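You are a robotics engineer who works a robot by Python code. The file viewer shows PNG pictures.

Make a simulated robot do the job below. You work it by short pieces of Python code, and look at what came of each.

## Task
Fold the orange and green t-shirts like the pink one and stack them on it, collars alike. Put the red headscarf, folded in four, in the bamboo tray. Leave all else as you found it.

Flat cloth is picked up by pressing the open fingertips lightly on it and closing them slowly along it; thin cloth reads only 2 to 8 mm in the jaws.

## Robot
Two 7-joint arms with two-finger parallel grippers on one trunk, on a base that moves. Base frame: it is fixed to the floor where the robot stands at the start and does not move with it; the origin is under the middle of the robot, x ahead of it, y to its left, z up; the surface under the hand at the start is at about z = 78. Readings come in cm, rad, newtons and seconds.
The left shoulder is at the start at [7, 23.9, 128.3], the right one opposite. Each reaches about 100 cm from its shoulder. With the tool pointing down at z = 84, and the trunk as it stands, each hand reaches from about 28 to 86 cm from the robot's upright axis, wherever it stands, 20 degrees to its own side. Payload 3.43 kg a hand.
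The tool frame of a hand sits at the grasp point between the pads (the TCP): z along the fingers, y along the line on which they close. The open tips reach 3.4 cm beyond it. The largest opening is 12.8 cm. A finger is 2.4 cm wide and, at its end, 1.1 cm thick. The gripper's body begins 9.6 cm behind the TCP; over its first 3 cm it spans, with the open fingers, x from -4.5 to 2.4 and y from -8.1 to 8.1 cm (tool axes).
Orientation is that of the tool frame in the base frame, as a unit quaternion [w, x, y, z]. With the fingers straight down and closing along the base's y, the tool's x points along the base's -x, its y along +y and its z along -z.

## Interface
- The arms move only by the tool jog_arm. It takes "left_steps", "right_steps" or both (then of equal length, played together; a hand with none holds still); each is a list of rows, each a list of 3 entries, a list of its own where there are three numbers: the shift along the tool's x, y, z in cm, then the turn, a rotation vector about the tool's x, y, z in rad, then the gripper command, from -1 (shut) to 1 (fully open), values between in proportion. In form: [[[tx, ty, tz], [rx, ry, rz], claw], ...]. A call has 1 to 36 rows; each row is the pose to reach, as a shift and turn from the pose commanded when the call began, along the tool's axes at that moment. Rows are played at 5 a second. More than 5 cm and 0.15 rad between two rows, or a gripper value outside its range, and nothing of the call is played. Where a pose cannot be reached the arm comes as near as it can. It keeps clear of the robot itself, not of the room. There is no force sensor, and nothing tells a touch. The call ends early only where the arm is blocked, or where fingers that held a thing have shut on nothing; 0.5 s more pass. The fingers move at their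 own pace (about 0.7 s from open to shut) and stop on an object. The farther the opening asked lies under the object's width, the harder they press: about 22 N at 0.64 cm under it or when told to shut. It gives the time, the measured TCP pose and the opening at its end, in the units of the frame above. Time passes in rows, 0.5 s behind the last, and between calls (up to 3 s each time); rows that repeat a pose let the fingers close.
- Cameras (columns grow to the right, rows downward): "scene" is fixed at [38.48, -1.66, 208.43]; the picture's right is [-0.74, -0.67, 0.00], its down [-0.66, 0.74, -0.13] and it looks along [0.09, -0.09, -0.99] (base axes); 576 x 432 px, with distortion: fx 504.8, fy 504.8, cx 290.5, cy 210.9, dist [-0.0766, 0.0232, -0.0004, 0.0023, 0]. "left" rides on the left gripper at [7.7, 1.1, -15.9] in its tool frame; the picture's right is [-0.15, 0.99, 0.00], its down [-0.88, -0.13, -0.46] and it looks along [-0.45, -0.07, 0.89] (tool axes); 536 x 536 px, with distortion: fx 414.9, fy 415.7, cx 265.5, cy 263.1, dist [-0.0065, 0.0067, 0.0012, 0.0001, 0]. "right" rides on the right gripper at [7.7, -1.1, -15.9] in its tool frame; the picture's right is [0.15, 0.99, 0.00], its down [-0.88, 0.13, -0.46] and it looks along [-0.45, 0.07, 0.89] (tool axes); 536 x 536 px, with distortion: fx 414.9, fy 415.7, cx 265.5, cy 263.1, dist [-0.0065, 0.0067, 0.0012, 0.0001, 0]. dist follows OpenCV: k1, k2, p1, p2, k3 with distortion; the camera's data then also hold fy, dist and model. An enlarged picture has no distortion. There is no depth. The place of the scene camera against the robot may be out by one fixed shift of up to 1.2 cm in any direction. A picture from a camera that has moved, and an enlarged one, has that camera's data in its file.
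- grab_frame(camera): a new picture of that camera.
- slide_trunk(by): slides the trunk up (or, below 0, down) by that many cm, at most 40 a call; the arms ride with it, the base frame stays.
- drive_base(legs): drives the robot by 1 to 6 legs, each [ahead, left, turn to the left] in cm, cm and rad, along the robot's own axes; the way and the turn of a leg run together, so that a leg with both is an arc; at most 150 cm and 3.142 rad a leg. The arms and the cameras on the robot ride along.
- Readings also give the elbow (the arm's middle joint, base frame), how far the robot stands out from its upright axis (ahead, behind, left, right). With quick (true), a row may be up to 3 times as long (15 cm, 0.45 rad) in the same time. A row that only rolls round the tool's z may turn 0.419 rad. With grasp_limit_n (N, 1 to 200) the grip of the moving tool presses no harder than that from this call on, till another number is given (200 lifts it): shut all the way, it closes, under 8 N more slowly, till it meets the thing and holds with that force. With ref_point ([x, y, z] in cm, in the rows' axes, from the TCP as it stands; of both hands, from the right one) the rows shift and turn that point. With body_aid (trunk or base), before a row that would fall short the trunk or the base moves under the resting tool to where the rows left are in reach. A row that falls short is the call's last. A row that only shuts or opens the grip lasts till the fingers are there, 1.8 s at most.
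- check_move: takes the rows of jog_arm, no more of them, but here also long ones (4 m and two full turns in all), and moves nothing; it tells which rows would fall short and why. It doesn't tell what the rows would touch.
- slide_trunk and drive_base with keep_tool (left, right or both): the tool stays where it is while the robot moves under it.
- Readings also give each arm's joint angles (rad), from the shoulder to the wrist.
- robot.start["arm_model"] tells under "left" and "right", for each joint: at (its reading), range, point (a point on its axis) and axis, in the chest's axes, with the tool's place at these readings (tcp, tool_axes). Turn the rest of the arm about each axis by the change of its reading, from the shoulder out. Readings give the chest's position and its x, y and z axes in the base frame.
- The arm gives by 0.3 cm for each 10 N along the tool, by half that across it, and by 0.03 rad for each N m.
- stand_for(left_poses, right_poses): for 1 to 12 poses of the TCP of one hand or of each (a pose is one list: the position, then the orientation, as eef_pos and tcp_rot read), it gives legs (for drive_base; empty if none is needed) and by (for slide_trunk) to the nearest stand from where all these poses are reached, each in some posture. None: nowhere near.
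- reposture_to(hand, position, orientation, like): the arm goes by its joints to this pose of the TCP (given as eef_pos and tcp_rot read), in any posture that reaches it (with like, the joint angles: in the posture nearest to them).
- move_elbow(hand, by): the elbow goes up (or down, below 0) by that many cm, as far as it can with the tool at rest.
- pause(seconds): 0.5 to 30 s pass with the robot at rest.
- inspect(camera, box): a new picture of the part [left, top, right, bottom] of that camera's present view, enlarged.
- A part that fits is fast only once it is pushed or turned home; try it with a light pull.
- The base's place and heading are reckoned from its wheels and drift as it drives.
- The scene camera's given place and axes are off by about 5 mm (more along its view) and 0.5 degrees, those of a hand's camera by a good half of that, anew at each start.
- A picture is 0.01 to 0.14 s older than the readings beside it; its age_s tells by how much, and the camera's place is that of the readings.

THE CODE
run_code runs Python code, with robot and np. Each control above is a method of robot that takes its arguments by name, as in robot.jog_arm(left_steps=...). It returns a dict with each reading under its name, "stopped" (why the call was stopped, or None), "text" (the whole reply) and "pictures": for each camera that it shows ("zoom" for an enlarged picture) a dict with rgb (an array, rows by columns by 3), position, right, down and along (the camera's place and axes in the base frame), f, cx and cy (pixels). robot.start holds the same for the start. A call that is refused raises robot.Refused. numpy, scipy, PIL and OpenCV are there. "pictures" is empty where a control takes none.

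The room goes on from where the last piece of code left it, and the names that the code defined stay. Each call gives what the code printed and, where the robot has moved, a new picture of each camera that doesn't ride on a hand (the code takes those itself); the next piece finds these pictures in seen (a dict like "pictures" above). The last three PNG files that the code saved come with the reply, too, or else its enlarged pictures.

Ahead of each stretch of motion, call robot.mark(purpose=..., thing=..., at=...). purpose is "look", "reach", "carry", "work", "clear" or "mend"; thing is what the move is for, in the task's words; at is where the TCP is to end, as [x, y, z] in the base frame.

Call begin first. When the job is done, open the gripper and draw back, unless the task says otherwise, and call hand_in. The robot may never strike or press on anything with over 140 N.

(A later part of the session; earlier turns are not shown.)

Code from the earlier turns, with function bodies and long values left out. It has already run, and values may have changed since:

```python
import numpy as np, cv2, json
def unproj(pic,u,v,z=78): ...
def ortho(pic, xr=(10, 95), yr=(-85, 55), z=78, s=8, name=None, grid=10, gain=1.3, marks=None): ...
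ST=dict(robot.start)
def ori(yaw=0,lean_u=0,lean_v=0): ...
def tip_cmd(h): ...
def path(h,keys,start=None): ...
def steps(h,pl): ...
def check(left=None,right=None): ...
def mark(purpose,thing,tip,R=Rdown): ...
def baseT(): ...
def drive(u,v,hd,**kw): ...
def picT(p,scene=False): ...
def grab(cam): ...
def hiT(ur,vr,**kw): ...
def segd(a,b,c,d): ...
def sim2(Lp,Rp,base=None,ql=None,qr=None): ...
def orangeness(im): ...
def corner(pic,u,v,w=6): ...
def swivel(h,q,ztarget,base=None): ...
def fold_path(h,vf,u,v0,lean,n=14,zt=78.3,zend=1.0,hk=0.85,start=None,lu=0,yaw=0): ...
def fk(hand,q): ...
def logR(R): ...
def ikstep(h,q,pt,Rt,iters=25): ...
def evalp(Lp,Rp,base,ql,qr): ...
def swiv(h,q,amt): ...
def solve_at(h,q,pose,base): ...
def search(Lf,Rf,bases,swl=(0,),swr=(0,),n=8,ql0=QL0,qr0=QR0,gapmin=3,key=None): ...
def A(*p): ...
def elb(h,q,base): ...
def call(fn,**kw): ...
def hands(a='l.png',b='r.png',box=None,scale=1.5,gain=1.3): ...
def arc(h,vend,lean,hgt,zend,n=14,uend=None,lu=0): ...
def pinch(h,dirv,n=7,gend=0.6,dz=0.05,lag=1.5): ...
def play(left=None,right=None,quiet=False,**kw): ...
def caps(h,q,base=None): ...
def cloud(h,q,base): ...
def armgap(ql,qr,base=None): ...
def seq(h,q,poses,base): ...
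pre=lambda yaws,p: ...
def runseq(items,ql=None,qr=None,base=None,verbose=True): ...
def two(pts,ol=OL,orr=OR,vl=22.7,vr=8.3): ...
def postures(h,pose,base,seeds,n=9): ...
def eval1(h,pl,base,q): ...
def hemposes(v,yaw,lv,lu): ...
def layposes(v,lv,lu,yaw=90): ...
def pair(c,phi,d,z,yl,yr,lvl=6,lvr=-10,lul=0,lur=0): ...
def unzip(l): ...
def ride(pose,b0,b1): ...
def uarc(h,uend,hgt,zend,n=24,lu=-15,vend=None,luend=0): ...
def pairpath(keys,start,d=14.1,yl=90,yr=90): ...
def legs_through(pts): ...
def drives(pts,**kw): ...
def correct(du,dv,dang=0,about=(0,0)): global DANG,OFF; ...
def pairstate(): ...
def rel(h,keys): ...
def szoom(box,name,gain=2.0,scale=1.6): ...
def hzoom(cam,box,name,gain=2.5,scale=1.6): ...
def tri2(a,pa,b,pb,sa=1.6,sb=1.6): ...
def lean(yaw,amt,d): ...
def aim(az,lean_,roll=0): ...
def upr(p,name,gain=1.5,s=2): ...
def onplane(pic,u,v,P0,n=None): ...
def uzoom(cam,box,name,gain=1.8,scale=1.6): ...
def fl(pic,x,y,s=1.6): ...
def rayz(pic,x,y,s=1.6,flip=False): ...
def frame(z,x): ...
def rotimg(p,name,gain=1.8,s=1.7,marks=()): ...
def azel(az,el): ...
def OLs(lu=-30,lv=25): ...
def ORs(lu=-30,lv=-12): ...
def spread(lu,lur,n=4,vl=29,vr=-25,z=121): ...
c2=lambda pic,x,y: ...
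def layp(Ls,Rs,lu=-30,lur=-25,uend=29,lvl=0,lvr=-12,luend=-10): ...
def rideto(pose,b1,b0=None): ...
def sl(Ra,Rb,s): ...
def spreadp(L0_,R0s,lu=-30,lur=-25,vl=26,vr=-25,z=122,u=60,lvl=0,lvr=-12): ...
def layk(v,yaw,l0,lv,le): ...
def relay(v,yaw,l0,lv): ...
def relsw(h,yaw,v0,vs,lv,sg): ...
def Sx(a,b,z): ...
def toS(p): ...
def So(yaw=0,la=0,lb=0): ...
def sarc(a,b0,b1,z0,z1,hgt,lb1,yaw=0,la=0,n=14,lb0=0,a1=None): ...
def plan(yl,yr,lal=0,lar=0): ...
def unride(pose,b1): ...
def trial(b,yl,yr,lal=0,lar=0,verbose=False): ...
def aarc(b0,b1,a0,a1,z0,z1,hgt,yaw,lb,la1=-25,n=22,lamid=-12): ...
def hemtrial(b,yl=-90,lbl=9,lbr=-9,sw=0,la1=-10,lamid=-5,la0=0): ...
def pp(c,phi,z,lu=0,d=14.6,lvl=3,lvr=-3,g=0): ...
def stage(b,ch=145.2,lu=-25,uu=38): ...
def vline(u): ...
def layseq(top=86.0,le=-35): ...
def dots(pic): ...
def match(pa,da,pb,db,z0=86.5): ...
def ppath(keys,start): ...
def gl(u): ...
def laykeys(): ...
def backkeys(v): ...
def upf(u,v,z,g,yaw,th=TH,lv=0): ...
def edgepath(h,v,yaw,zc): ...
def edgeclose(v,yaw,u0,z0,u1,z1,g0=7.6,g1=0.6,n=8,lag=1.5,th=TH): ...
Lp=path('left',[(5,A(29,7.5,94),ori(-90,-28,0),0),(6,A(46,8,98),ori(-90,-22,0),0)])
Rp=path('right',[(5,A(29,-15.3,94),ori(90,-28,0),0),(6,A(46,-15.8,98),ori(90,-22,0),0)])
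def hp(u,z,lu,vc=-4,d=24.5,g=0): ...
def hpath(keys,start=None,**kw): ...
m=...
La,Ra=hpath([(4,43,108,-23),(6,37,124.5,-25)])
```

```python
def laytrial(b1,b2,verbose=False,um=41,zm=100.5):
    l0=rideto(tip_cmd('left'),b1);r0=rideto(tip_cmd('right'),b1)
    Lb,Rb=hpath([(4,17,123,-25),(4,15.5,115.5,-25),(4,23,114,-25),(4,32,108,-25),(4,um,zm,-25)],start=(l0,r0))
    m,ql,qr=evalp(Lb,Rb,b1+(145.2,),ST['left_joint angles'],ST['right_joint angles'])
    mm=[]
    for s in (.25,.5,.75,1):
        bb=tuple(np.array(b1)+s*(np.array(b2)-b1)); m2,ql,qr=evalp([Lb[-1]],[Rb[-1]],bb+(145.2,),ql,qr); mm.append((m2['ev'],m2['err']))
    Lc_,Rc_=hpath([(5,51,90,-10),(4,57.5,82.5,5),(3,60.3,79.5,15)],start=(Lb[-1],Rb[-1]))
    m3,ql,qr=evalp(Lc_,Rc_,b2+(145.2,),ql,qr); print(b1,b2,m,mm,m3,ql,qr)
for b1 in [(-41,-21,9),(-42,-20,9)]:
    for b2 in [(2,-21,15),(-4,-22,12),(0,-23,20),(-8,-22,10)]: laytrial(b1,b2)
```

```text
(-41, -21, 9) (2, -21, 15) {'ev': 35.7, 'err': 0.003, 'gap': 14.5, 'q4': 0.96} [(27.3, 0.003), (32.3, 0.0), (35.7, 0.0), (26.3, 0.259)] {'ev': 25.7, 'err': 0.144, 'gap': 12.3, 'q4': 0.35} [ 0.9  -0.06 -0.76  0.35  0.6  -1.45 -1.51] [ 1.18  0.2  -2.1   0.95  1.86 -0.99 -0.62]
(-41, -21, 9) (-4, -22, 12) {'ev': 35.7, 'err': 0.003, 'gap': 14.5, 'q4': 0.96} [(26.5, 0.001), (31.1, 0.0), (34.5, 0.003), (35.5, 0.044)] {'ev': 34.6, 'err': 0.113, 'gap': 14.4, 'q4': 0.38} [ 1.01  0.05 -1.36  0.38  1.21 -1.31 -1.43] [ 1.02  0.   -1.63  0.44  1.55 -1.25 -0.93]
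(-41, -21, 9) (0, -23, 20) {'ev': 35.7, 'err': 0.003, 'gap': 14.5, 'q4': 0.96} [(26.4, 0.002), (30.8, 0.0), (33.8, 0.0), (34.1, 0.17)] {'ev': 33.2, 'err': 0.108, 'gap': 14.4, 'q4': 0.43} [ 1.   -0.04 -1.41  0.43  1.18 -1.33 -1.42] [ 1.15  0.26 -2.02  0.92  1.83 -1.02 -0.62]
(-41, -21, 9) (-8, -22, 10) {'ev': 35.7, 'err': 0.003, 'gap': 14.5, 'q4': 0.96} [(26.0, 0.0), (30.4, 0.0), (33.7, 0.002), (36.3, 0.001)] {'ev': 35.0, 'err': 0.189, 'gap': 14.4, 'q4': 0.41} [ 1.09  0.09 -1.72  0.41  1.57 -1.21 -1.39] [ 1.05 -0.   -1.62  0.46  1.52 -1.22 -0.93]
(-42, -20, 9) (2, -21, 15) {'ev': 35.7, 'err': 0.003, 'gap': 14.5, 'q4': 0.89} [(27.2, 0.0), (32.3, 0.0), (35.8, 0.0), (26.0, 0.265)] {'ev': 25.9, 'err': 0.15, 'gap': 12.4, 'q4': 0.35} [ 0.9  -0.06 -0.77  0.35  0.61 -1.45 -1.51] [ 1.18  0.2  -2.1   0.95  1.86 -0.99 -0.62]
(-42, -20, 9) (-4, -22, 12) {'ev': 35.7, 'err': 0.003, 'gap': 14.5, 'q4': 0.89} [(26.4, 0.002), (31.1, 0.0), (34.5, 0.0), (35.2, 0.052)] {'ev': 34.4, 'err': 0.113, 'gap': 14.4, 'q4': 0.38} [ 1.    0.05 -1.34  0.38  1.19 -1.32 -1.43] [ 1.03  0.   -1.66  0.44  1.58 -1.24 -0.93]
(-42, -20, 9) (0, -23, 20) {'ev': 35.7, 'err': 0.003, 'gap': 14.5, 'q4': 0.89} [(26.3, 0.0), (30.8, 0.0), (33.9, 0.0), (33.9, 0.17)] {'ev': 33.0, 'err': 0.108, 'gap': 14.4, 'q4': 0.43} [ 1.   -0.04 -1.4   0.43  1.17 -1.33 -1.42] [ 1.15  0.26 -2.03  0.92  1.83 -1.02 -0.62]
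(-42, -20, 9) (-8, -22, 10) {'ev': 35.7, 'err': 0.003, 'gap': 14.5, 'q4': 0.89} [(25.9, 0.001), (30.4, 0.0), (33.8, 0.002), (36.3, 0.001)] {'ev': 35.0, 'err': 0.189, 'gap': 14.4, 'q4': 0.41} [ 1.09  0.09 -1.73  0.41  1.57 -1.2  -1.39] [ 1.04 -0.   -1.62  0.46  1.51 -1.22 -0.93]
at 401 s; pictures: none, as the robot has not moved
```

```python
b1=(-41,-21,9)
mark('mend','green t-shirt',A(60.3,8.2,79.5),ori(-90,15,0))
drive(*b1)
Lb,Rb=hpath([(4,17,123,-25),(4,15.5,115.5,-25),(4,23,114,-25),(4,32,108,-25),(4,41,100.5,-25)])
m=runseq([('move',Lb,Rb)])[0]; print(m,steps('left',Lb))
if m['ev']<37 and m['err']<0.05:
    play(Lb,Rb); Lc,Rc=hands(gain=1.5); hiT((10,52),(-32,24),s=18,gain=2.2,z=79,name='a.png',grid=5)
```

```text
t 403.8 stopped None base [-43.81, -11.86, -0.066] chest z 145.2
left tip [ 22.73   3.23 124.36] err [0. 0. 0.] rot err 0.0 open 0.3 elbow [ -5.4  29.6 135.2] q [1.257, 0.571, -1.025, 1.962, 1.04, -1.791, -0.574]
right tip [ 22.62 -21.21 124.4 ] err [0. 0. 0.] rot err 0.0 open 0.38 elbow [ 10.7 -55.  147.7] q [1.63, 0.492, -1.534, 2.014, 1.206, -1.655, 0.091]
baseT [-41.1 -21.    8.6]
move {'ev': 35.7, 'err': 0.003, 'gap': 14.4, 'q4': 0.96} L [ -2.2  19.4 127.9] [ 1.11  0.31 -1.15  0.96  0.87 -1.14 -1.1 ] R [ 10.4 -42.5 134.2] [ 1.31  0.19 -1.69  1.05  1.01 -1.11 -0.38]
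{'ev': 35.7, 'err': 0.003, 'gap': 14.4, 'q4': 0.96} (3.02, 0.002)
t 408.5 stopped None base [-43.8, -11.86, -0.066] chest z 145.25
left tip [ 40.91   8.31 100.57] err [-0.09  0.06  0.07] rot err 0.003 open 0.3 elbow [ -2.6  20.5 127.8] q [1.103, 0.337, -1.155, 1.04, 0.855, -1.159, -1.061]
right tip [ 40.93 -16.26 100.61] err [-0.07 -0.01  0.11] rot err 0.004 open 0.38 elbow [ 10.9 -43.6 134.5] q [1.323, 0.22, -1.684, 1.121, 0.991, -1.14, -0.333]
at 410 s; pictures: scene, hands.png, a.png
```

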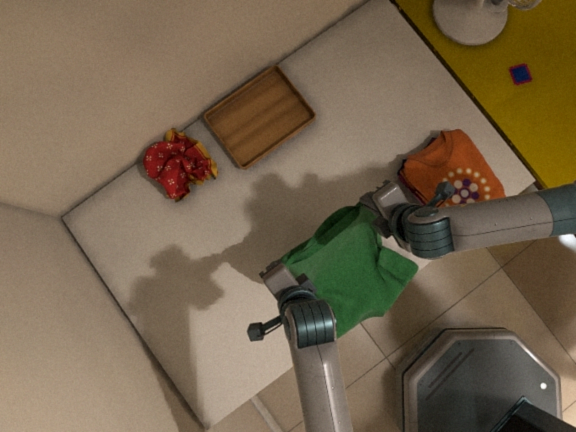

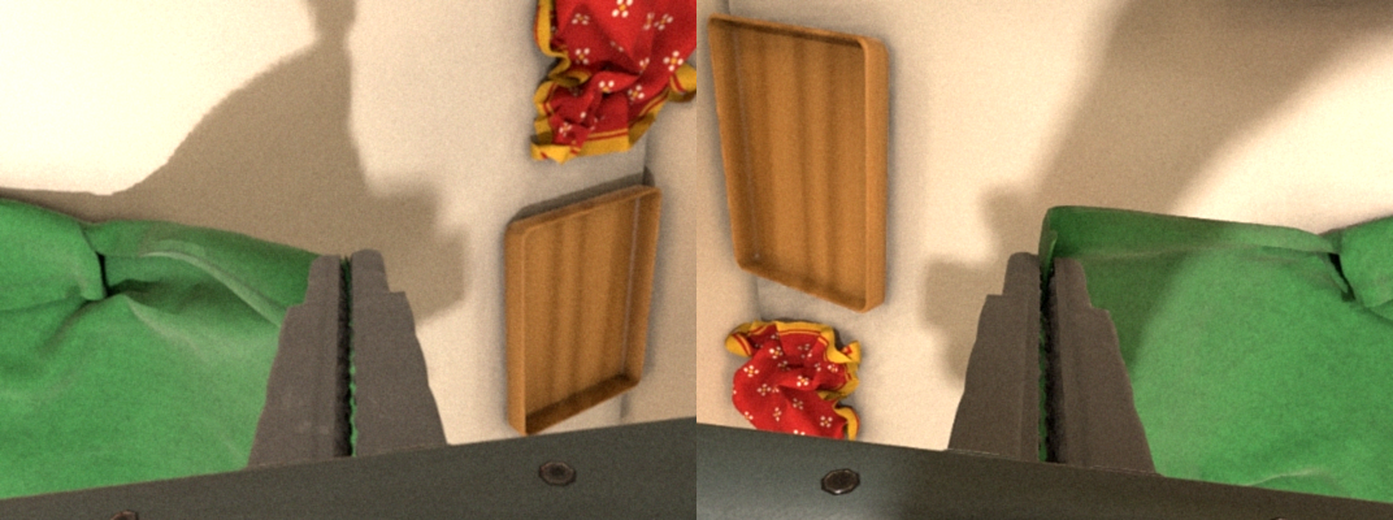

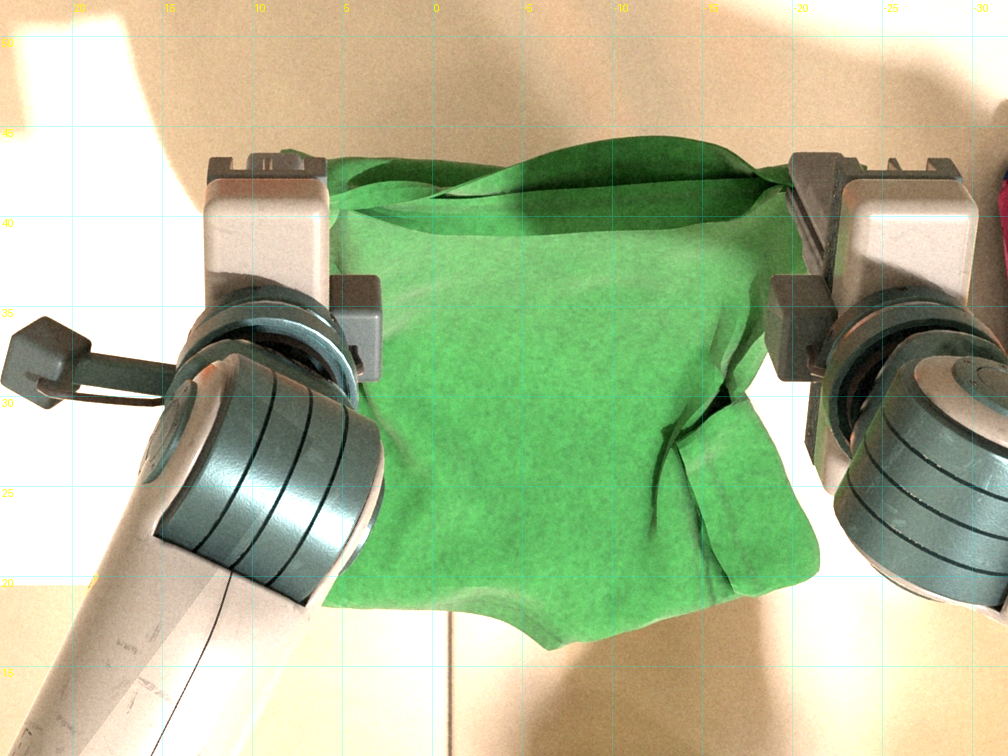

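```python
b2=(-9,-22,11)
Lc_,Rc_=hpath([(5,51,90,-12)]);Ld,Rd=hpath([(4,57.5,82.5,5),(3,60.3,79.5,15)],start=(Lc_[-1],Rc_[-1]))
for ch in (137,133,129): print(ch,runseq([('base',b2+(145.2,)),('move',Lc_,Rc_),('base',b2+(ch,)),('move',Ld,Rd)],verbose=False))
drive(*b2,keep_tool='both')
Lc_,Rc_=hpath([(5,51,90,-12)]); m=runseq([('move',Lc_,Rc_)])[0]
if m['ev']<37 and m['err']<0.05:
    play(Lc_,Rc_); hiT((10,66),(-32,24),s=17,gain=2.2,z=79,name='a.png',grid=5)
```

```text
137 ({'ev': 35.8, 'err': 0.118, 'gap': 14.5, 'q4': 0.3}, array([ 1.14,  0.02, -1.41,  0.3 ,  1.31, -1.4 , -1.47]), array([ 1.14, -0.03, -1.59,  0.36,  1.56, -1.37, -0.99]))
133 ({'ev': 35.8, 'err': 0.078, 'gap': 14.5, 'q4': 0.29}, array([ 1.18,  0.01, -1.33,  0.29,  1.25, -1.48, -1.48]), array([ 1.19, -0.01, -1.58,  0.42,  1.58, -1.44, -0.96]))
129 ({'ev': 35.8, 'err': 0.044, 'gap': 14.5, 'q4': 0.29}, array([ 1.22,  0.01, -1.29,  0.29,  1.22, -1.56, -1.49]), array([ 1.24,  0.07, -1.57,  0.62,  1.58, -1.48, -0.84]))
t 416.6 stopped None base [-13.01, -19.4, -0.017] chest z 145.19
left tip [ 40.94   8.59 100.59] err [0. 0. 0.] rot err 0.0 open 0.3 elbow [ 10.   36.2 123.7] q [0.782, 0.82, -1.203, 2.196, 0.63, -1.452, -0.513]
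right tip [ 41.03 -15.95 100.63] err [0. 0. 0.] rot err 0.0 open 0.38 elbow [ 42.7 -46.8 130. ] q [1.215, 0.323, -1.803, 2.135, 0.712, -1.688, 0.49]
baseT [ -9.4 -21.8  11.4]
move {'ev': 34.6, 'err': 0.0, 'gap': 14.4, 'q4': 1.5} L [ 18.2  27.7 121.5] [ 0.88  0.53 -1.25  1.5   0.85 -1.31 -0.84] R [ 40.9 -47.6 128.2] [ 1.16  0.34 -1.77  1.56  0.95 -1.25  0.02]
t 418.9 stopped None base [-13.02, -19.4, -0.017] chest z 145.19
left tip [51.23  8.25 89.89] err [ 0.23 -0.   -0.11] rot err 0.004 open 0.3 elbow [ 18.4  28.2 121.3] q [0.864, 0.552, -1.239, 1.55, 0.836, -1.328, -0.819]
right tip [ 51.23 -16.29  89.89] err [ 0.23 -0.04 -0.11] rot err 0.006 open 0.38 elbow [ 41.5 -48.3 127.7] q [1.145, 0.356, -1.752, 1.607, 0.916, -1.272, 0.049]
at 419 s; pictures: scene, a.png
```

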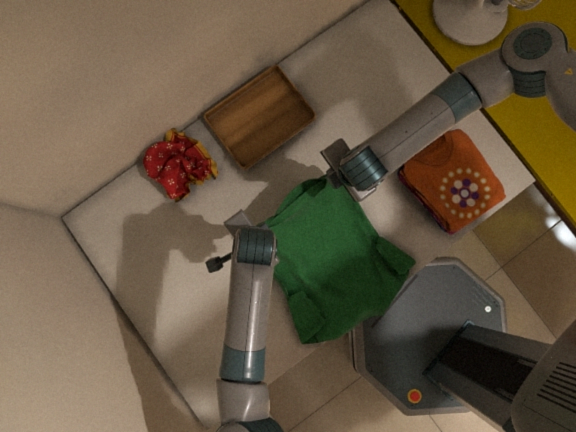

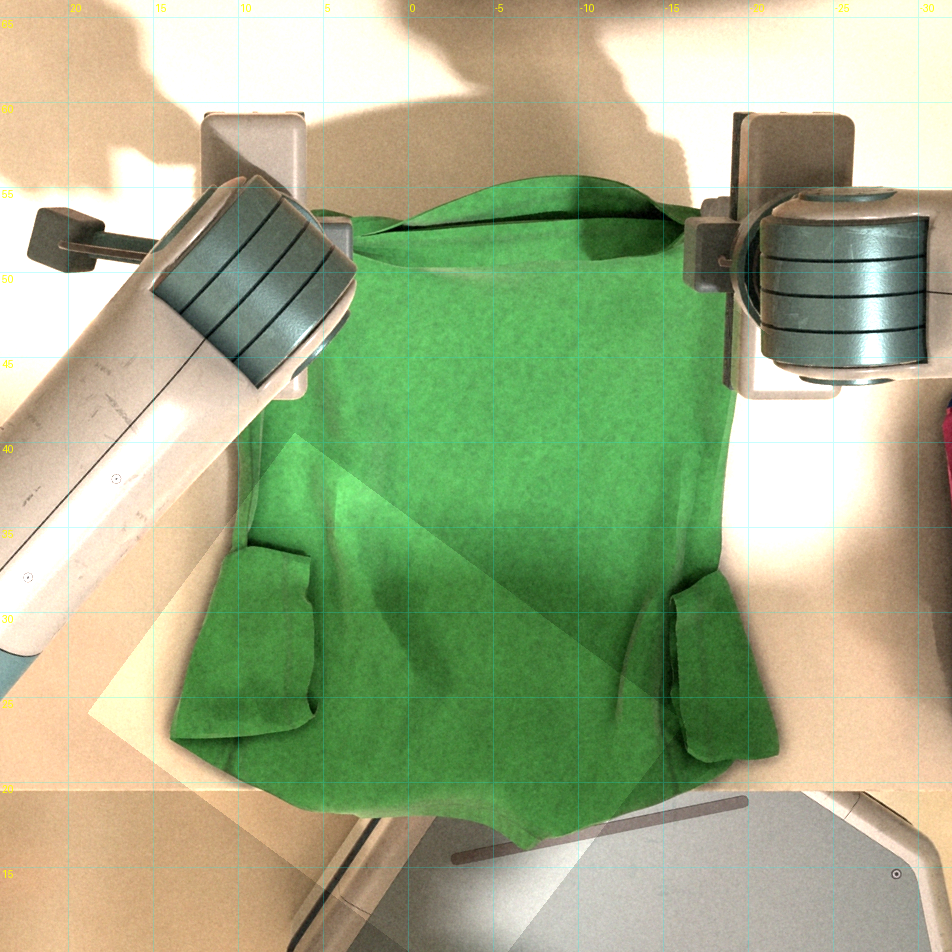

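```python
Ld,Rd=hpath([(4,58.5,83,3),(3,61.5,79.5,12)])
for b in [(4,-21,28),(4,-20,24),(3,-22,30)]:
  for ch in (145.2,140,136): print(b,ch,runseq([('base',b+(145.2,)),('base',b+(ch,)),('move',Ld,Rd)],verbose=False))
```

```text
(4, -21, 28) 145.2 ({'ev': 29.7, 'err': 0.099, 'gap': 14.5, 'q4': 0.47}, array([ 0.98, -0.14, -1.48,  0.47,  1.17, -1.3 , -1.38]), array([ 1.  ,  0.59, -1.72,  1.31,  1.41, -1.07, -0.33]))
(4, -21, 28) 140 ({'ev': 30.8, 'err': 0.073, 'gap': 14.5, 'q4': 0.63}, array([ 1.03, -0.08, -1.45,  0.63,  1.16, -1.41, -1.3 ]), array([ 1.05,  0.65, -1.69,  1.45,  1.41, -1.15, -0.26]))
(4, -21, 28) 136 ({'ev': 31.5, 'err': 0.033, 'gap': 13.7, 'q4': 0.59}, array([ 1.06, -0.13, -1.34,  0.59,  1.09, -1.51, -1.34]), array([ 1.11,  0.69, -1.7 ,  1.54,  1.43, -1.2 , -0.21]))
(4, -20, 24) 145.2 ({'ev': 31.2, 'err': 0.038, 'gap': 14.5, 'q4': 0.38}, array([ 0.96, -0.15, -1.33,  0.38,  1.06, -1.32, -1.42]), array([ 1.  ,  0.52, -1.72,  1.26,  1.41, -1.1 , -0.37]))
(4, -20, 24) 140 ({'ev': 32.3, 'err': 0.001, 'gap': 14.5, 'q4': 0.58}, array([ 1.01, -0.08, -1.33,  0.58,  1.08, -1.45, -1.33]), array([ 1.06,  0.58, -1.69,  1.41,  1.41, -1.18, -0.3 ]))
(4, -20, 24) 136 ({'ev': 33.0, 'err': 0.003, 'gap': 14.5, 'q4': 0.76}, array([ 1.03, -0.01, -1.32,  0.76,  1.09, -1.55, -1.24]), array([ 1.1 ,  0.62, -1.66,  1.5 ,  1.41, -1.24, -0.26]))
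(3, -22, 30) 145.2 ({'ev': 28.2, 'err': 0.14, 'gap': 14.5, 'q4': 0.47}, array([ 1.03, -0.16, -1.65,  0.47,  1.32, -1.24, -1.38]), array([ 0.99,  0.61, -1.71,  1.29,  1.43, -1.07, -0.34]))
(3, -22, 30) 140 ({'ev': 29.4, 'err': 0.092, 'gap': 14.5, 'q4': 0.54}, array([ 1.04, -0.14, -1.44,  0.54,  1.15, -1.39, -1.37]), array([ 1.05,  0.67, -1.68,  1.43,  1.42, -1.15, -0.27]))
(3, -22, 30) 136 ({'ev': 30.2, 'err': 0.071, 'gap': 14.5, 'q4': 0.62}, array([ 1.1 , -0.11, -1.47,  0.62,  1.21, -1.46, -1.32]), array([ 1.09,  0.71, -1.65,  1.53,  1.43, -1.21, -0.22]))
at 419 s; pictures: none, as the robot has not moved
```

```python
drive(4,-21,26,keep_tool='both')
call('slide_trunk',by=-5,keep_tool='both')
Ld,Rd=hpath([(4,58.5,83,3),(3,61.5,79.3,12)]); print(runseq([('move',Ld,Rd)])[0]); check(Ld,Rd)
play(Ld,Rd); Lc,Rc=hands(gain=1.5); hiT((10,70),(-30,22),s=17,gain=2.2,z=79,name='a.png',grid=5)
```

```text
t 422.8 stopped None base [0.65, -21.69, 0.23] chest z 145.16
left tip [51.39  8.03 89.88] err [0. 0. 0.] rot err 0.0 open 0.3 elbow [ 20.2  30.4 118.3] q [0.815, 0.447, -1.346, 1.784, 0.733, -1.431, -0.759]
right tip [ 51.3  -16.51  89.85] err [0. 0. 0.] rot err 0.0 open 0.38 elbow [ 58.6 -46.5 125.4] q [1.019, 0.623, -1.805, 2.114, 0.696, -1.466, 0.529]
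baseT [  4.5 -21.1  25.5]
t 424.2 stopped None base [0.64, -21.69, 0.23] chest z 140.23
left tip [51.36  8.   89.94] err [0. 0. 0.] rot err 0.0 open 0.3 elbow [ 21.1  31.4 115.3] q [0.869, 0.461, -1.314, 1.876, 0.792, -1.524, -0.726]
right tip [ 51.34 -16.56  89.91] err [0. 0. 0.] rot err 0.0 open 0.38 elbow [ 59.8 -46.7 122.8] q [1.087, 0.642, -1.766, 2.213, 0.78, -1.543, 0.548]
move {'ev': 29.4, 'err': 0.002, 'gap': 14.5, 'q4': 0.52} L [ 35.9  11.9 118.5] [ 1.01 -0.11 -1.34  0.52  1.08 -1.44 -1.37] R [ 58.8 -45.  121.5] [ 1.05  0.59 -1.69  1.42  1.4  -1.17 -0.27]
{'ev': 29.4, 'err': 0.002, 'gap': 14.5, 'q4': 0.52}
every row is in reach {'left': (3.04, 0.066), 'right': (3.04, 0.065)}
t 426.9 stopped None base [0.64, -21.69, 0.23] chest z 140.24
left tip [61.5   8.23 79.35] err [-0.   -0.02  0.05] rot err 0.006 open 0.3 elbow [ 35.3  14.1 117.7] q [0.993, -0.058, -1.328, 0.649, 1.056, -1.466, -1.312]
right tip [ 61.49 -16.25  79.23] err [-0.01  0.   -0.07] rot err 0.006 open 0.38 elbow [ 59.1 -45.7 121.1] q [1.035, 0.613, -1.665, 1.466, 1.365, -1.178, -0.241]
at 427 s; pictures: scene, hands.png, a.png
```

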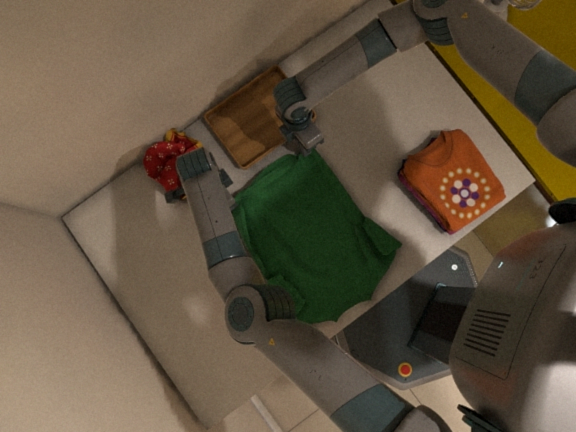

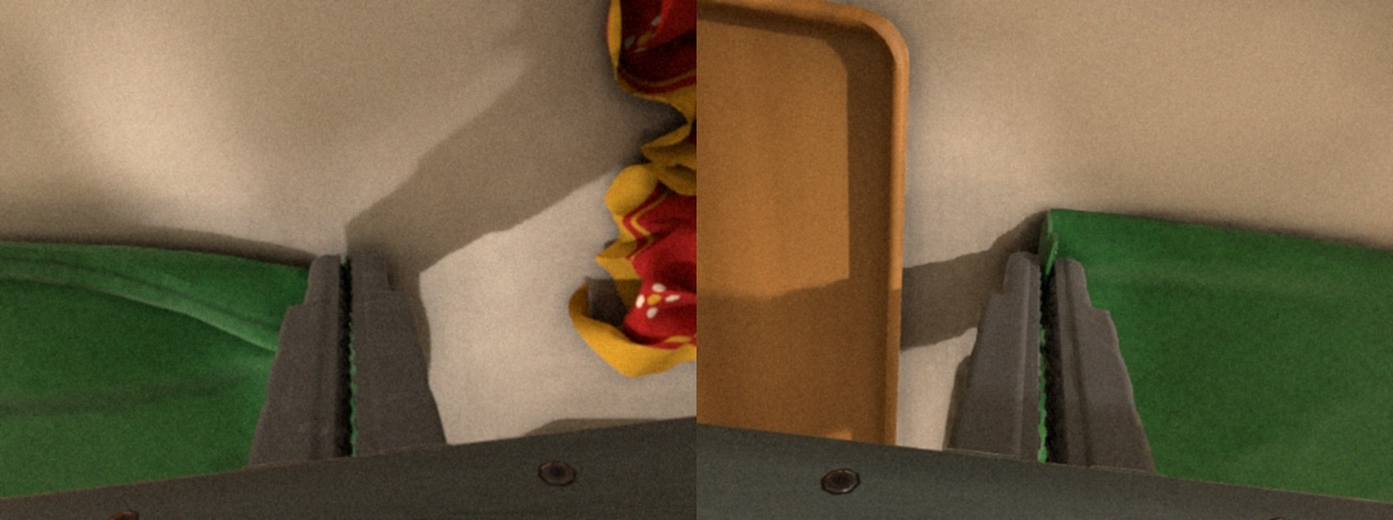

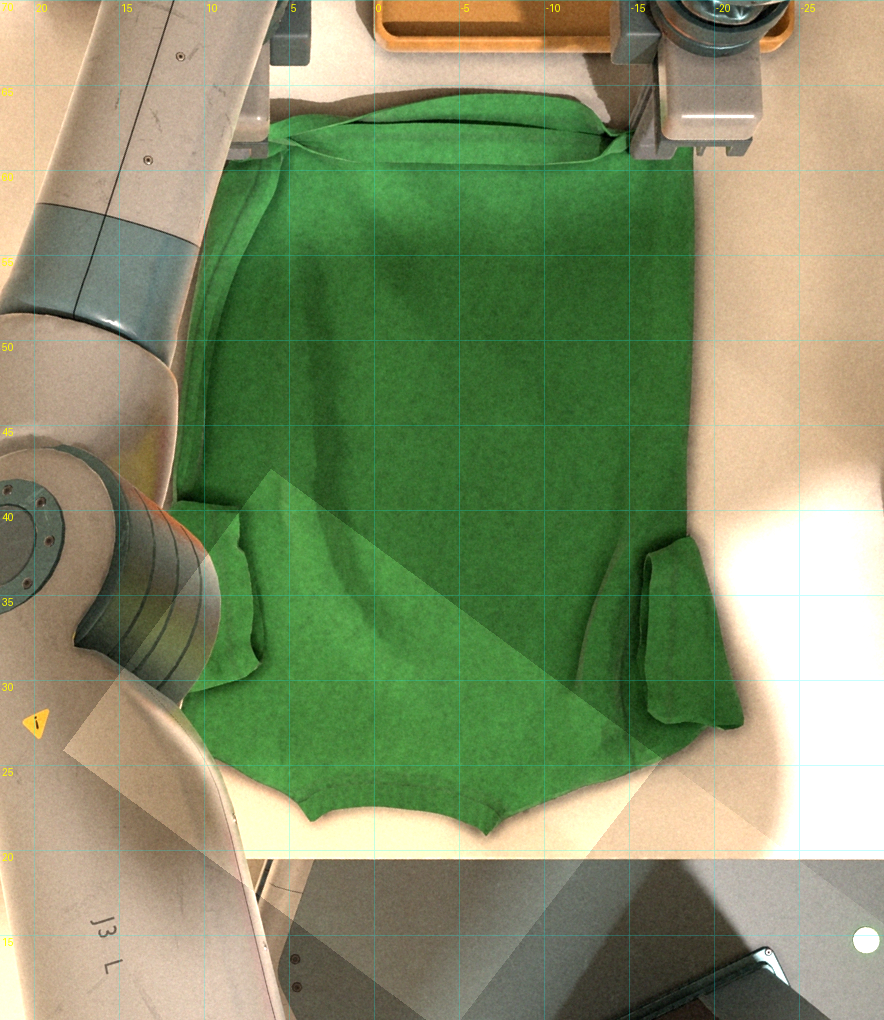

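```python
Lp=path('left',[(3,A(62.4,8.25,79.2),None,2.0),(3,A(64.0,8.25,80.4),None,2.0),(4,A(61,9,87),ori(-75,0,0),3.0)])
Rp=path('right',[(3,A(62.4,-16.25,79.2),None,2.0),(3,A(63.8,-16.25,80.4),None,2.0),(4,A(61,-16,87),ori(75,0,0),3.0)])
print(steps('left',Lp),runseq([('move',Lp,Rp)])[0])
mark('clear','green t-shirt',A(61,9,87),ori(-75))
play(Lp,Rp); Lc,Rc=hands(gain=1.6)
```

```text
move {'ev': 25.0, 'err': 0.034, 'gap': 13.7, 'q4': 0.41} L [ 32.4  25.  122.3] [ 1.13  0.21 -1.56  1.22  1.19 -1.36 -0.71] R [ 59.8 -48.  125. ] [ 1.13  0.68 -1.68  1.78  1.14 -1.28  0.32]
(2.71, 0.084) {'ev': 25.0, 'err': 0.034, 'gap': 13.7, 'q4': 0.41}
t 430.7 stopped None base [0.64, -21.69, 0.23] chest z 140.22
left tip [60.85  8.93 87.05] err [-0.15 -0.07  0.05] rot err 0.005 open 3.08 elbow [ 30.4  24.  117.4] q [0.984, 0.202, -1.286, 1.272, 0.981, -1.529, -0.763]
right tip [ 60.82 -15.97  87.02] err [-0.18  0.03  0.02] rot err 0.005 open 3.02 elbow [ 60.3 -48.3 124.8] q [1.126, 0.689, -1.674, 1.82, 1.126, -1.292, 0.349]
at 431 s; pictures: scene, hands.png
```

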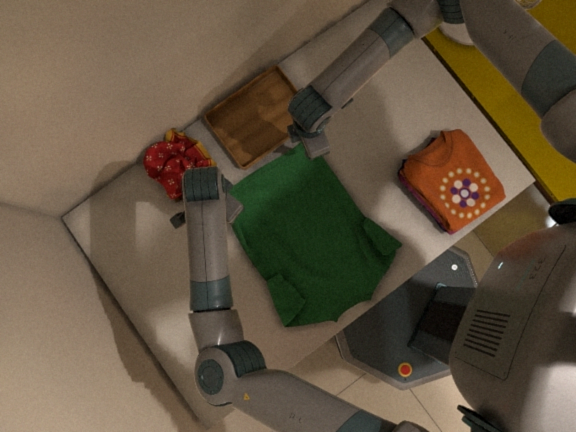

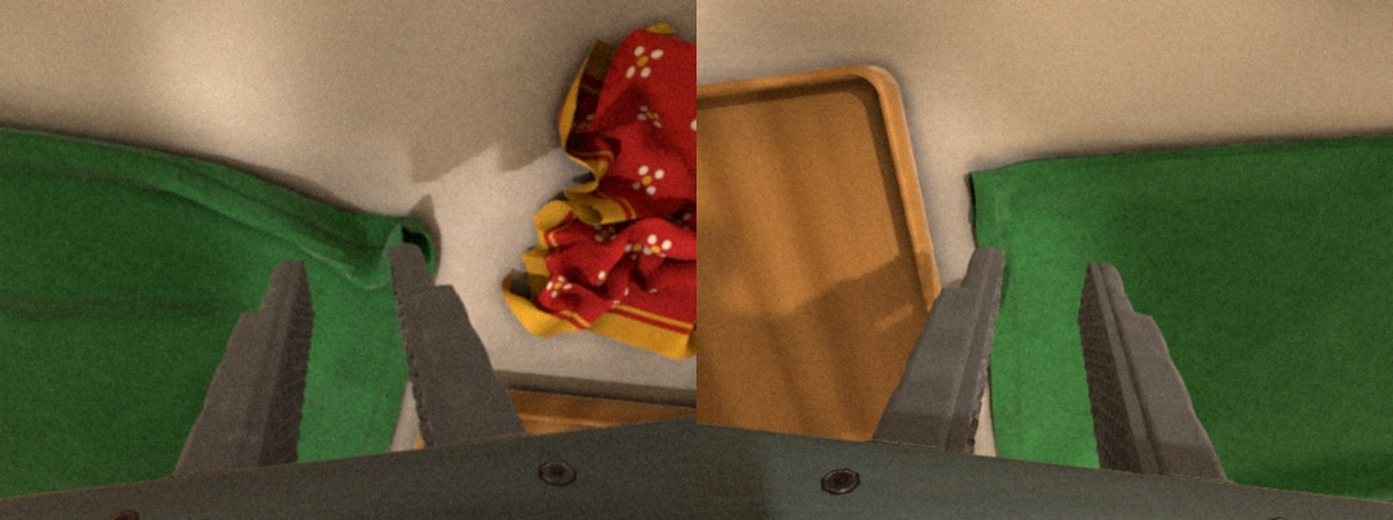

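```python
hiT((15,70),(-28,22),s=19,gain=2.4,z=78.8,name='a.png',grid=5)
SO=A(21.3,-1.45,0); SA=-4.2; bdir=A(np.sin(np.radians(-SA)),np.cos(np.radians(SA)))
l0,r0=tip_cmd('left'),tip_cmd('right')
pl_=(Sx(10.5,9.3,85),So(0),4.0);pr_=(Sx(40.5,10.2,85),So(0),4.0)
La=path('left',[(7,A(44,8.5,89),sl(l0[1],pl_[1],0.55),4),(6,)+pl_]);Ra=path('right',[(6,A(61,-10,89),sl(r0[1],pr_[1],0.46),4),(7,)+pr_])
Lq=path('left',[(3,Sx(10.5,9.3,79),None,0),(6,Sx(11.8,-5,82),None,0),(6,Sx(9,-15,84),None,0),(2,Sx(9,-15,79),None,0),(8,Sx(11.8,5,82),None,0)],start=La[-1])
Rq=path('right',[(3,Sx(40.5,10.2,79),None,0),(6,Sx(40.5,3,81),None,0),(6,Sx(41,-14,84),None,0),(2,Sx(41,-14,78),None,0),(8,Sx(41,-5,80),So(0,0,25),0)],start=Ra[-1])
m=runseq([('move',La,Ra),('move',Lq,Rq)])[0]; print(steps('left',La),steps('right',Ra),m)
```

```text
move {'ev': 31.2, 'err': 0.003, 'gap': 10.6, 'q4': 1.14} L [  8.5  30.6 108.2] [ 0.51  0.58 -1.17  2.14  0.71 -1.76  0.77] R [ 55.8 -26.5 119.6] [ 1.05  0.15 -1.46  1.14  1.1  -1.39  1.53]
move {'ev': 32.3, 'err': 0.003, 'gap': 14.0, 'q4': 0.98} L [ 18.1  32.3 114.2] [ 0.84  0.52 -1.67  2.05  0.79 -1.48  1.09] R [ 55.2 -28.3 117.8] [ 1.01  0.18 -1.6   1.07  1.1  -1.64  1.5 ]
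(2.75, 0.097) (3.04, 0.107) {'ev': 32.3, 'err': 0.003, 'gap': 10.6, 'q4': 0.98}
at 431 s; pictures: a.png
```

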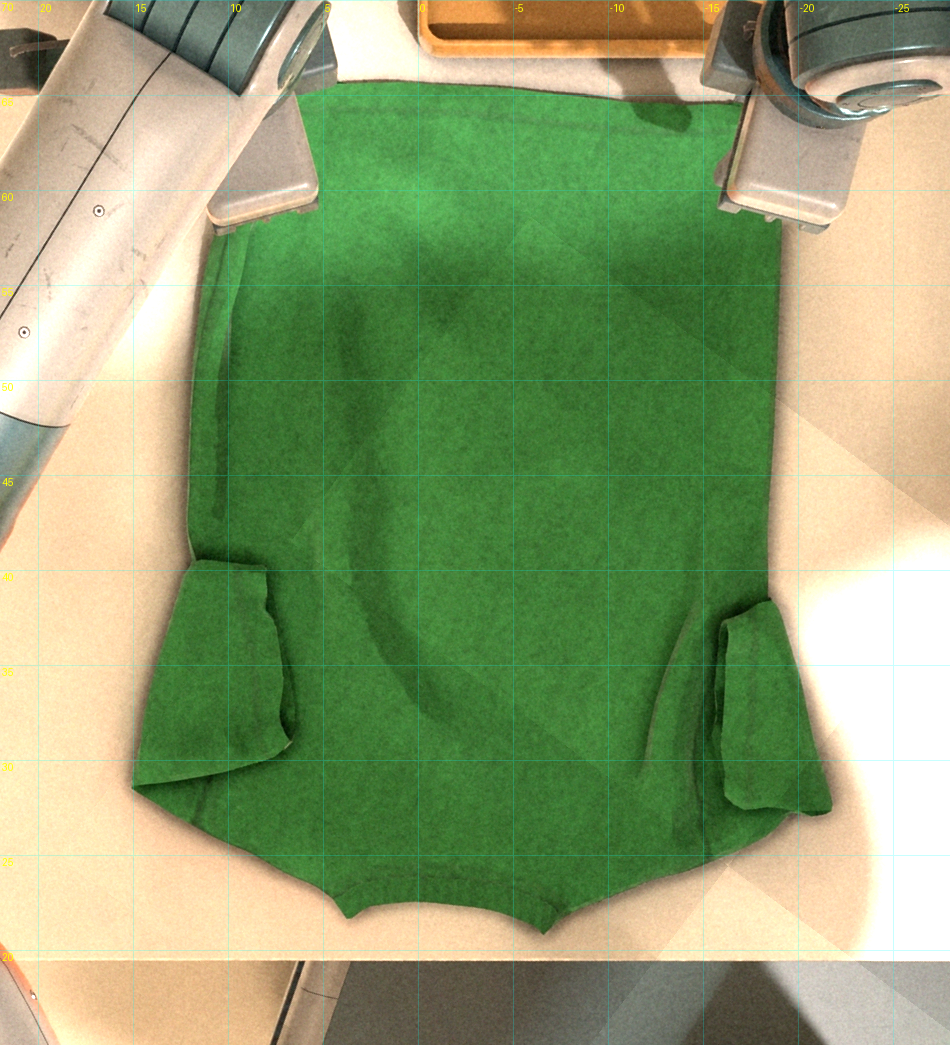

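```python
mark('reach','green t-shirt',pl_[0],pl_[1])
play(La,Ra); Lc,Rc=hands(gain=1.6)
ZL=hzoom('left',[130,60,430,360],'a.png',gain=2.4)
ZR=hzoom('right',[120,60,420,360],'b.png',gain=2.4)
```

```text
t 434.5 stopped None base [0.64, -21.69, 0.23] chest z 140.09
left tip [32.31  7.08 84.97] err [-0.14  0.03 -0.03] rot err 0.005 open 4.0 elbow [  7.5  29.8 107. ] q [0.457, 0.569, -1.115, 2.169, 0.67, -1.798, 0.742]
right tip [62.26  5.93 84.98] err [-0.18  0.17 -0.02] rot err 0.006 open 4.02 elbow [ 56.5 -27.  119.2] q [1.051, 0.168, -1.456, 1.199, 1.084, -1.401, 1.566]
at 434 s; pictures: scene, hands.png, a.png, b.png
```

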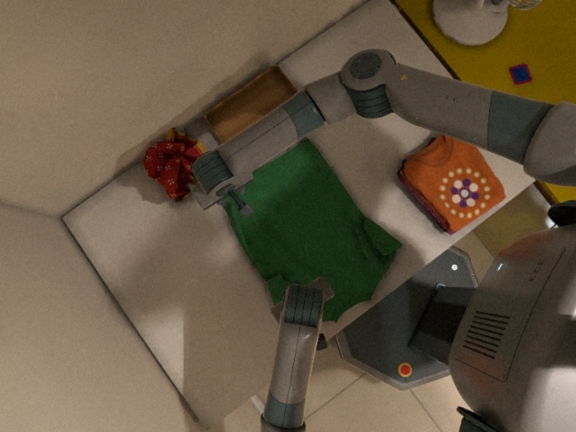

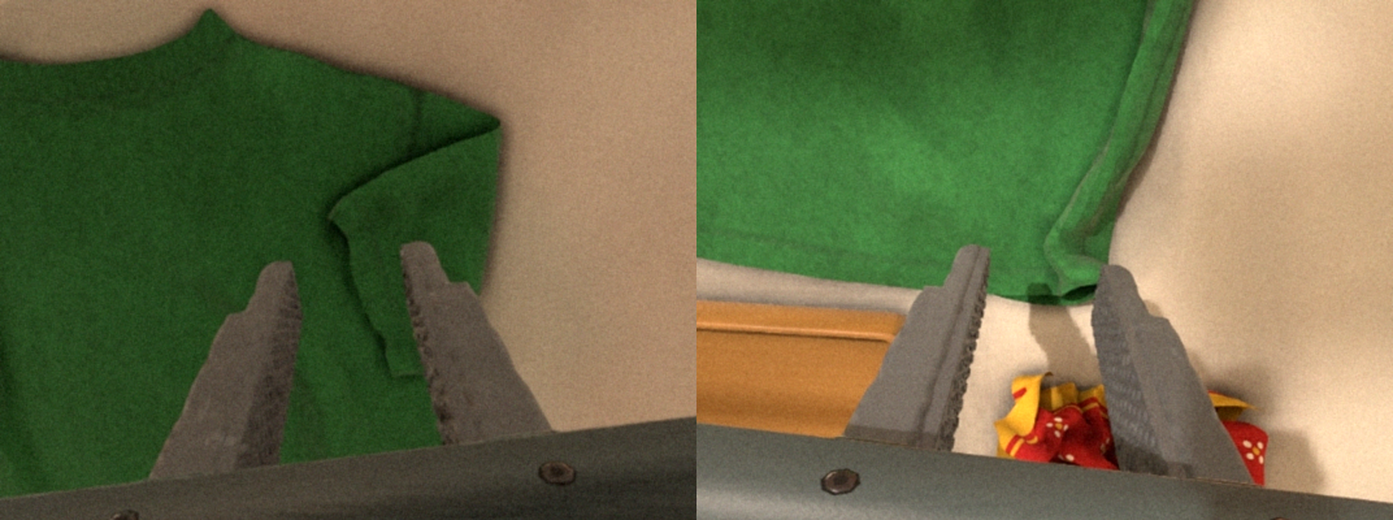

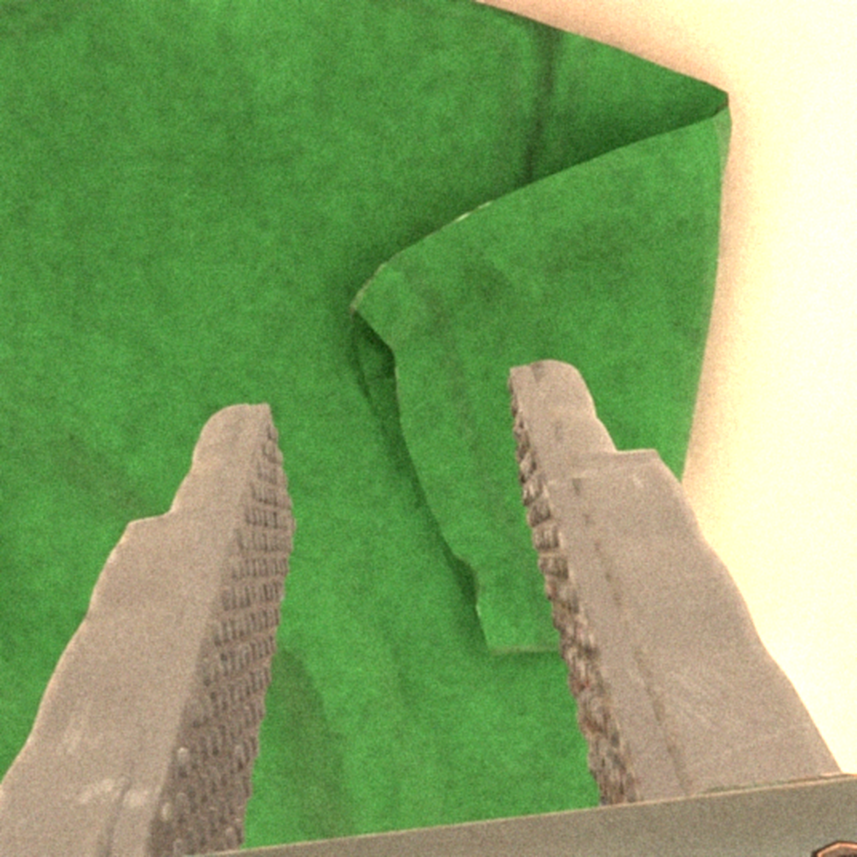

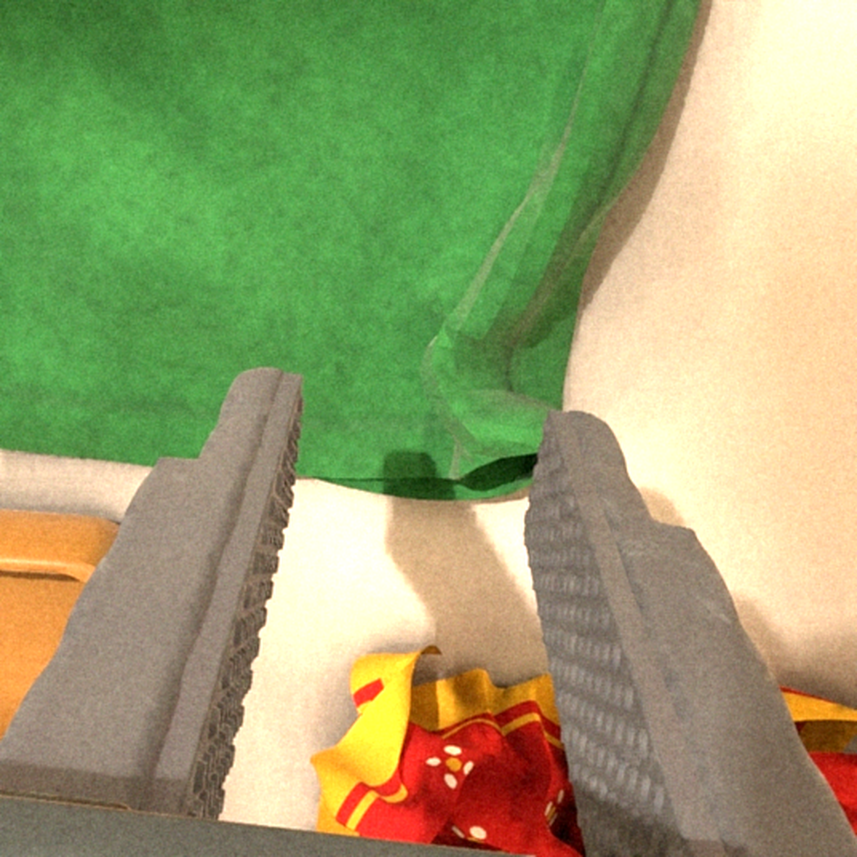

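```python
print('neck',unproj(Lc,210/1.3,10/1.3,78.4),'scene 21.7,3.7'); print('fold corner',unproj(Lc,499/1.3,122/1.3,78.8),'scene 28.6,15.0')
print('tip',[unproj(Lc,329/1.3,217/1.3,z) for z in (78.8,79.5,80.2)],'scene 30.9,6.7'); print('lower',unproj(Lc,390/1.3,376/1.3,79.3),'scene 40.2,8.0')
ortho(Rc,(52,70),(-4,16),z=78.8,s=40,name='a.png',grid=2,gain=2.2)
print([unproj(ZR,428/1.6,352/1.6,z) for z in (79,80,81)])
hiT((52,70),(-4,16),s=40,gain=2.4,tile=60,z=78.8,name='b.png',grid=2)
```

```text
neck [21.51  3.82 78.4 ] scene 21.7,3.7
fold corner [28.35 14.94 78.8 ] scene 28.6,15.0
tip [array([30.82,  6.65, 78.8 ]), array([30.65,  6.71, 79.5 ]), array([30.48,  6.77, 80.2 ])] scene 30.9,6.7
lower [39.79  7.92 79.3 ] scene 40.2,8.0
[array([61.7 ,  6.11, 79.  ]), array([61.41,  6.07, 80.  ]), array([61.13,  6.04, 81.  ])]
at 434 s; pictures: a.png, b.png
```

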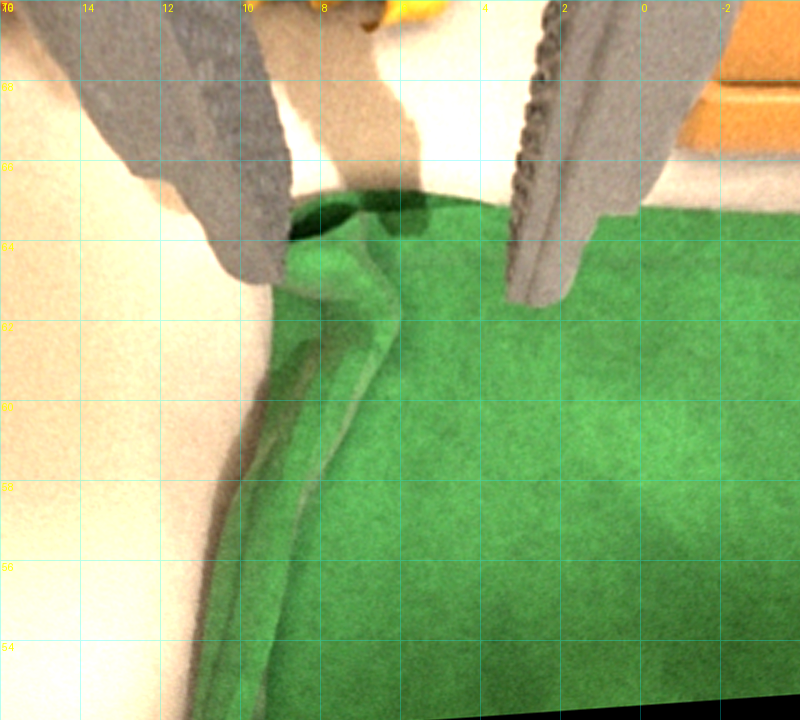

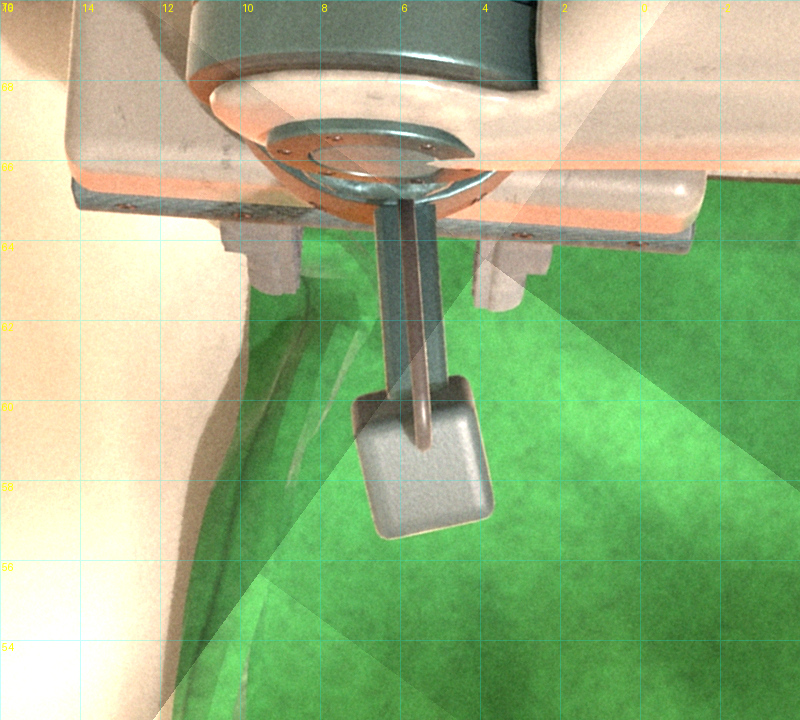

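```python
SO=A(21.3,-1.6,0); SA=-2.8; bdir=A(np.sin(np.radians(-SA)),np.cos(np.radians(SA)))
print(toS(A(30.7,6.7)))
Lp=path('left',[(5,Sx(9.6,9.8,78.7),So(0),4.0),(1,None,None,4.0),(6,Sx(9.6,9.8,78.7),None,0.6),(2,None,None,0),(1,None,None,0),(4,Sx(10.2,7.5,84),None,0)])
Rp=path('right',[(5,A(62.3,6.9,78.95),So(0),3.6),(1,None,None,3.6),(6,A(62.3,6.7,78.95),None,0.6),(2,None,None,0),(1,None,None,0),(4,A(62.2,4.8,82),None,0)])
mark('work','green t-shirt',Sx(12,-4.3,80.5),So(0))
play(Lp,Rp); Lc,Rc=hands(gain=1.7)
```

```text
[8.98 8.75]
t 445.5 stopped None base [0.64, -21.69, 0.23] chest z 140.18
left tip [31.78  5.44 83.96] err [-0.08  0.04 -0.04] rot err 0.005 open 0.27 elbow [  7.3  28.3 105.9] q [0.426, 0.538, -1.124, 2.157, 0.632, -1.801, 0.771]
right tip [62.08  4.9  82.01] err [-0.12  0.1   0.01] rot err 0.004 open 0.38 elbow [ 55.7 -27.4 117.9] q [1.016, 0.168, -1.473, 1.164, 1.059, -1.36, 1.525]
at 446 s; pictures: scene, hands.png
```

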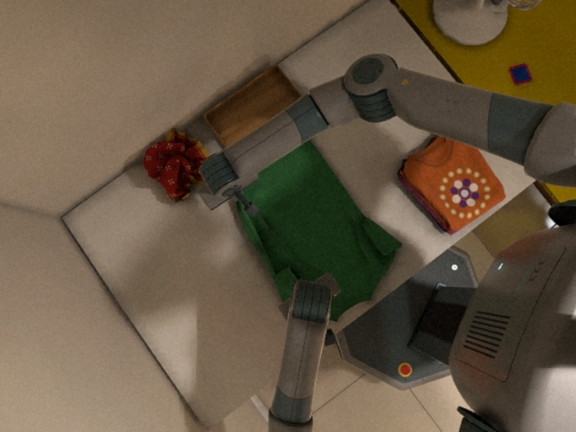

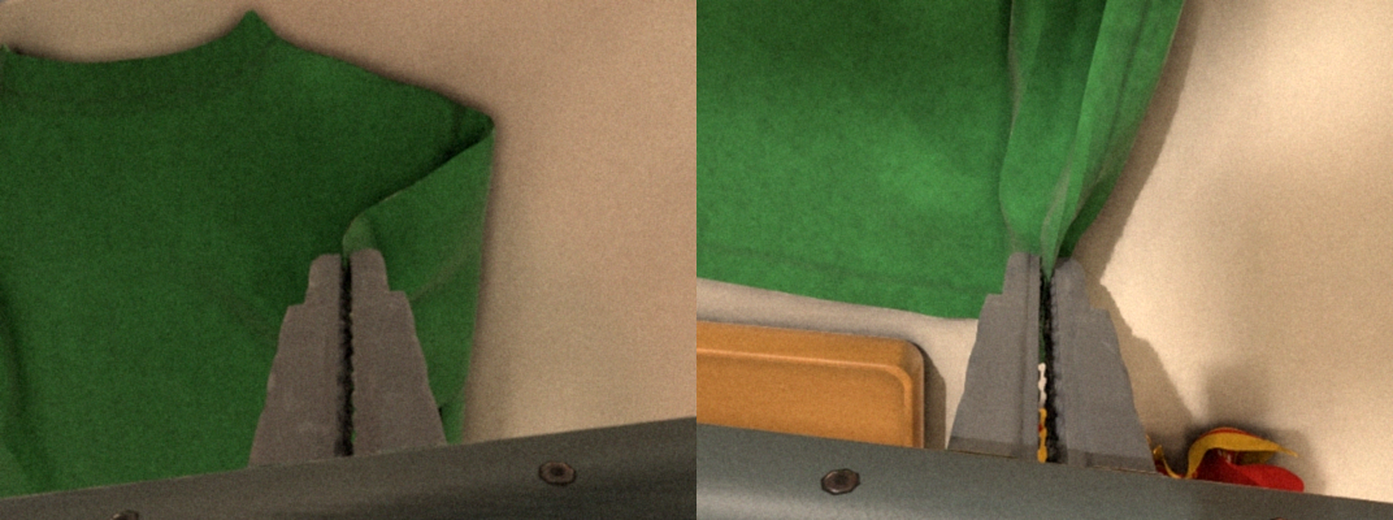

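```python
Lp=path('left',[(4,Sx(11.2,1.5,85.5),So(0,0,-6),0),(5,Sx(12.1,-4.0,80.3),So(0,0,-15),0)])
Rp=path('right',[(4,A(62.1,1.6,82.5),So(0,0,-8),0),(5,A(61.9,-1.2,79.9),So(0,0,-20),0)])
print(runseq([('move',Lp,Rp)])[0])
play(Lp,Rp); Lc,Rc=hands(gain=1.7); hiT((15,70),(-28,18),s=19,gain=2.4,z=78.8,name='a.png',grid=5)
```

```text
move {'ev': 29.8, 'err': 0.003, 'gap': 13.7, 'q4': 1.19} L [ 26.7  19.8 110.9] [ 0.84  0.15 -1.86  1.91  0.71 -1.77  1.4 ] R [ 55.  -42.3 114.7] [ 0.85  0.48 -1.4   1.48  0.98 -1.    1.49]
{'ev': 29.8, 'err': 0.003, 'gap': 13.7, 'q4': 1.19}
t 448.7 stopped None base [0.64, -21.69, 0.23] chest z 140.16
left tip [33.17 -6.23 80.28] err [-0.02 -0.05 -0.02] rot err 0.005 open 0.27 elbow [ 25.1  19.7 109.1] q [0.773, 0.164, -1.796, 1.932, 0.656, -1.822, 1.361]
right tip [61.73 -1.14 79.89] err [-0.17  0.06 -0.01] rot err 0.004 open 0.38 elbow [ 55.8 -42.6 115. ] q [0.86, 0.497, -1.422, 1.515, 0.967, -0.991, 1.539]
at 449 s; pictures: scene, hands.png, a.png
```

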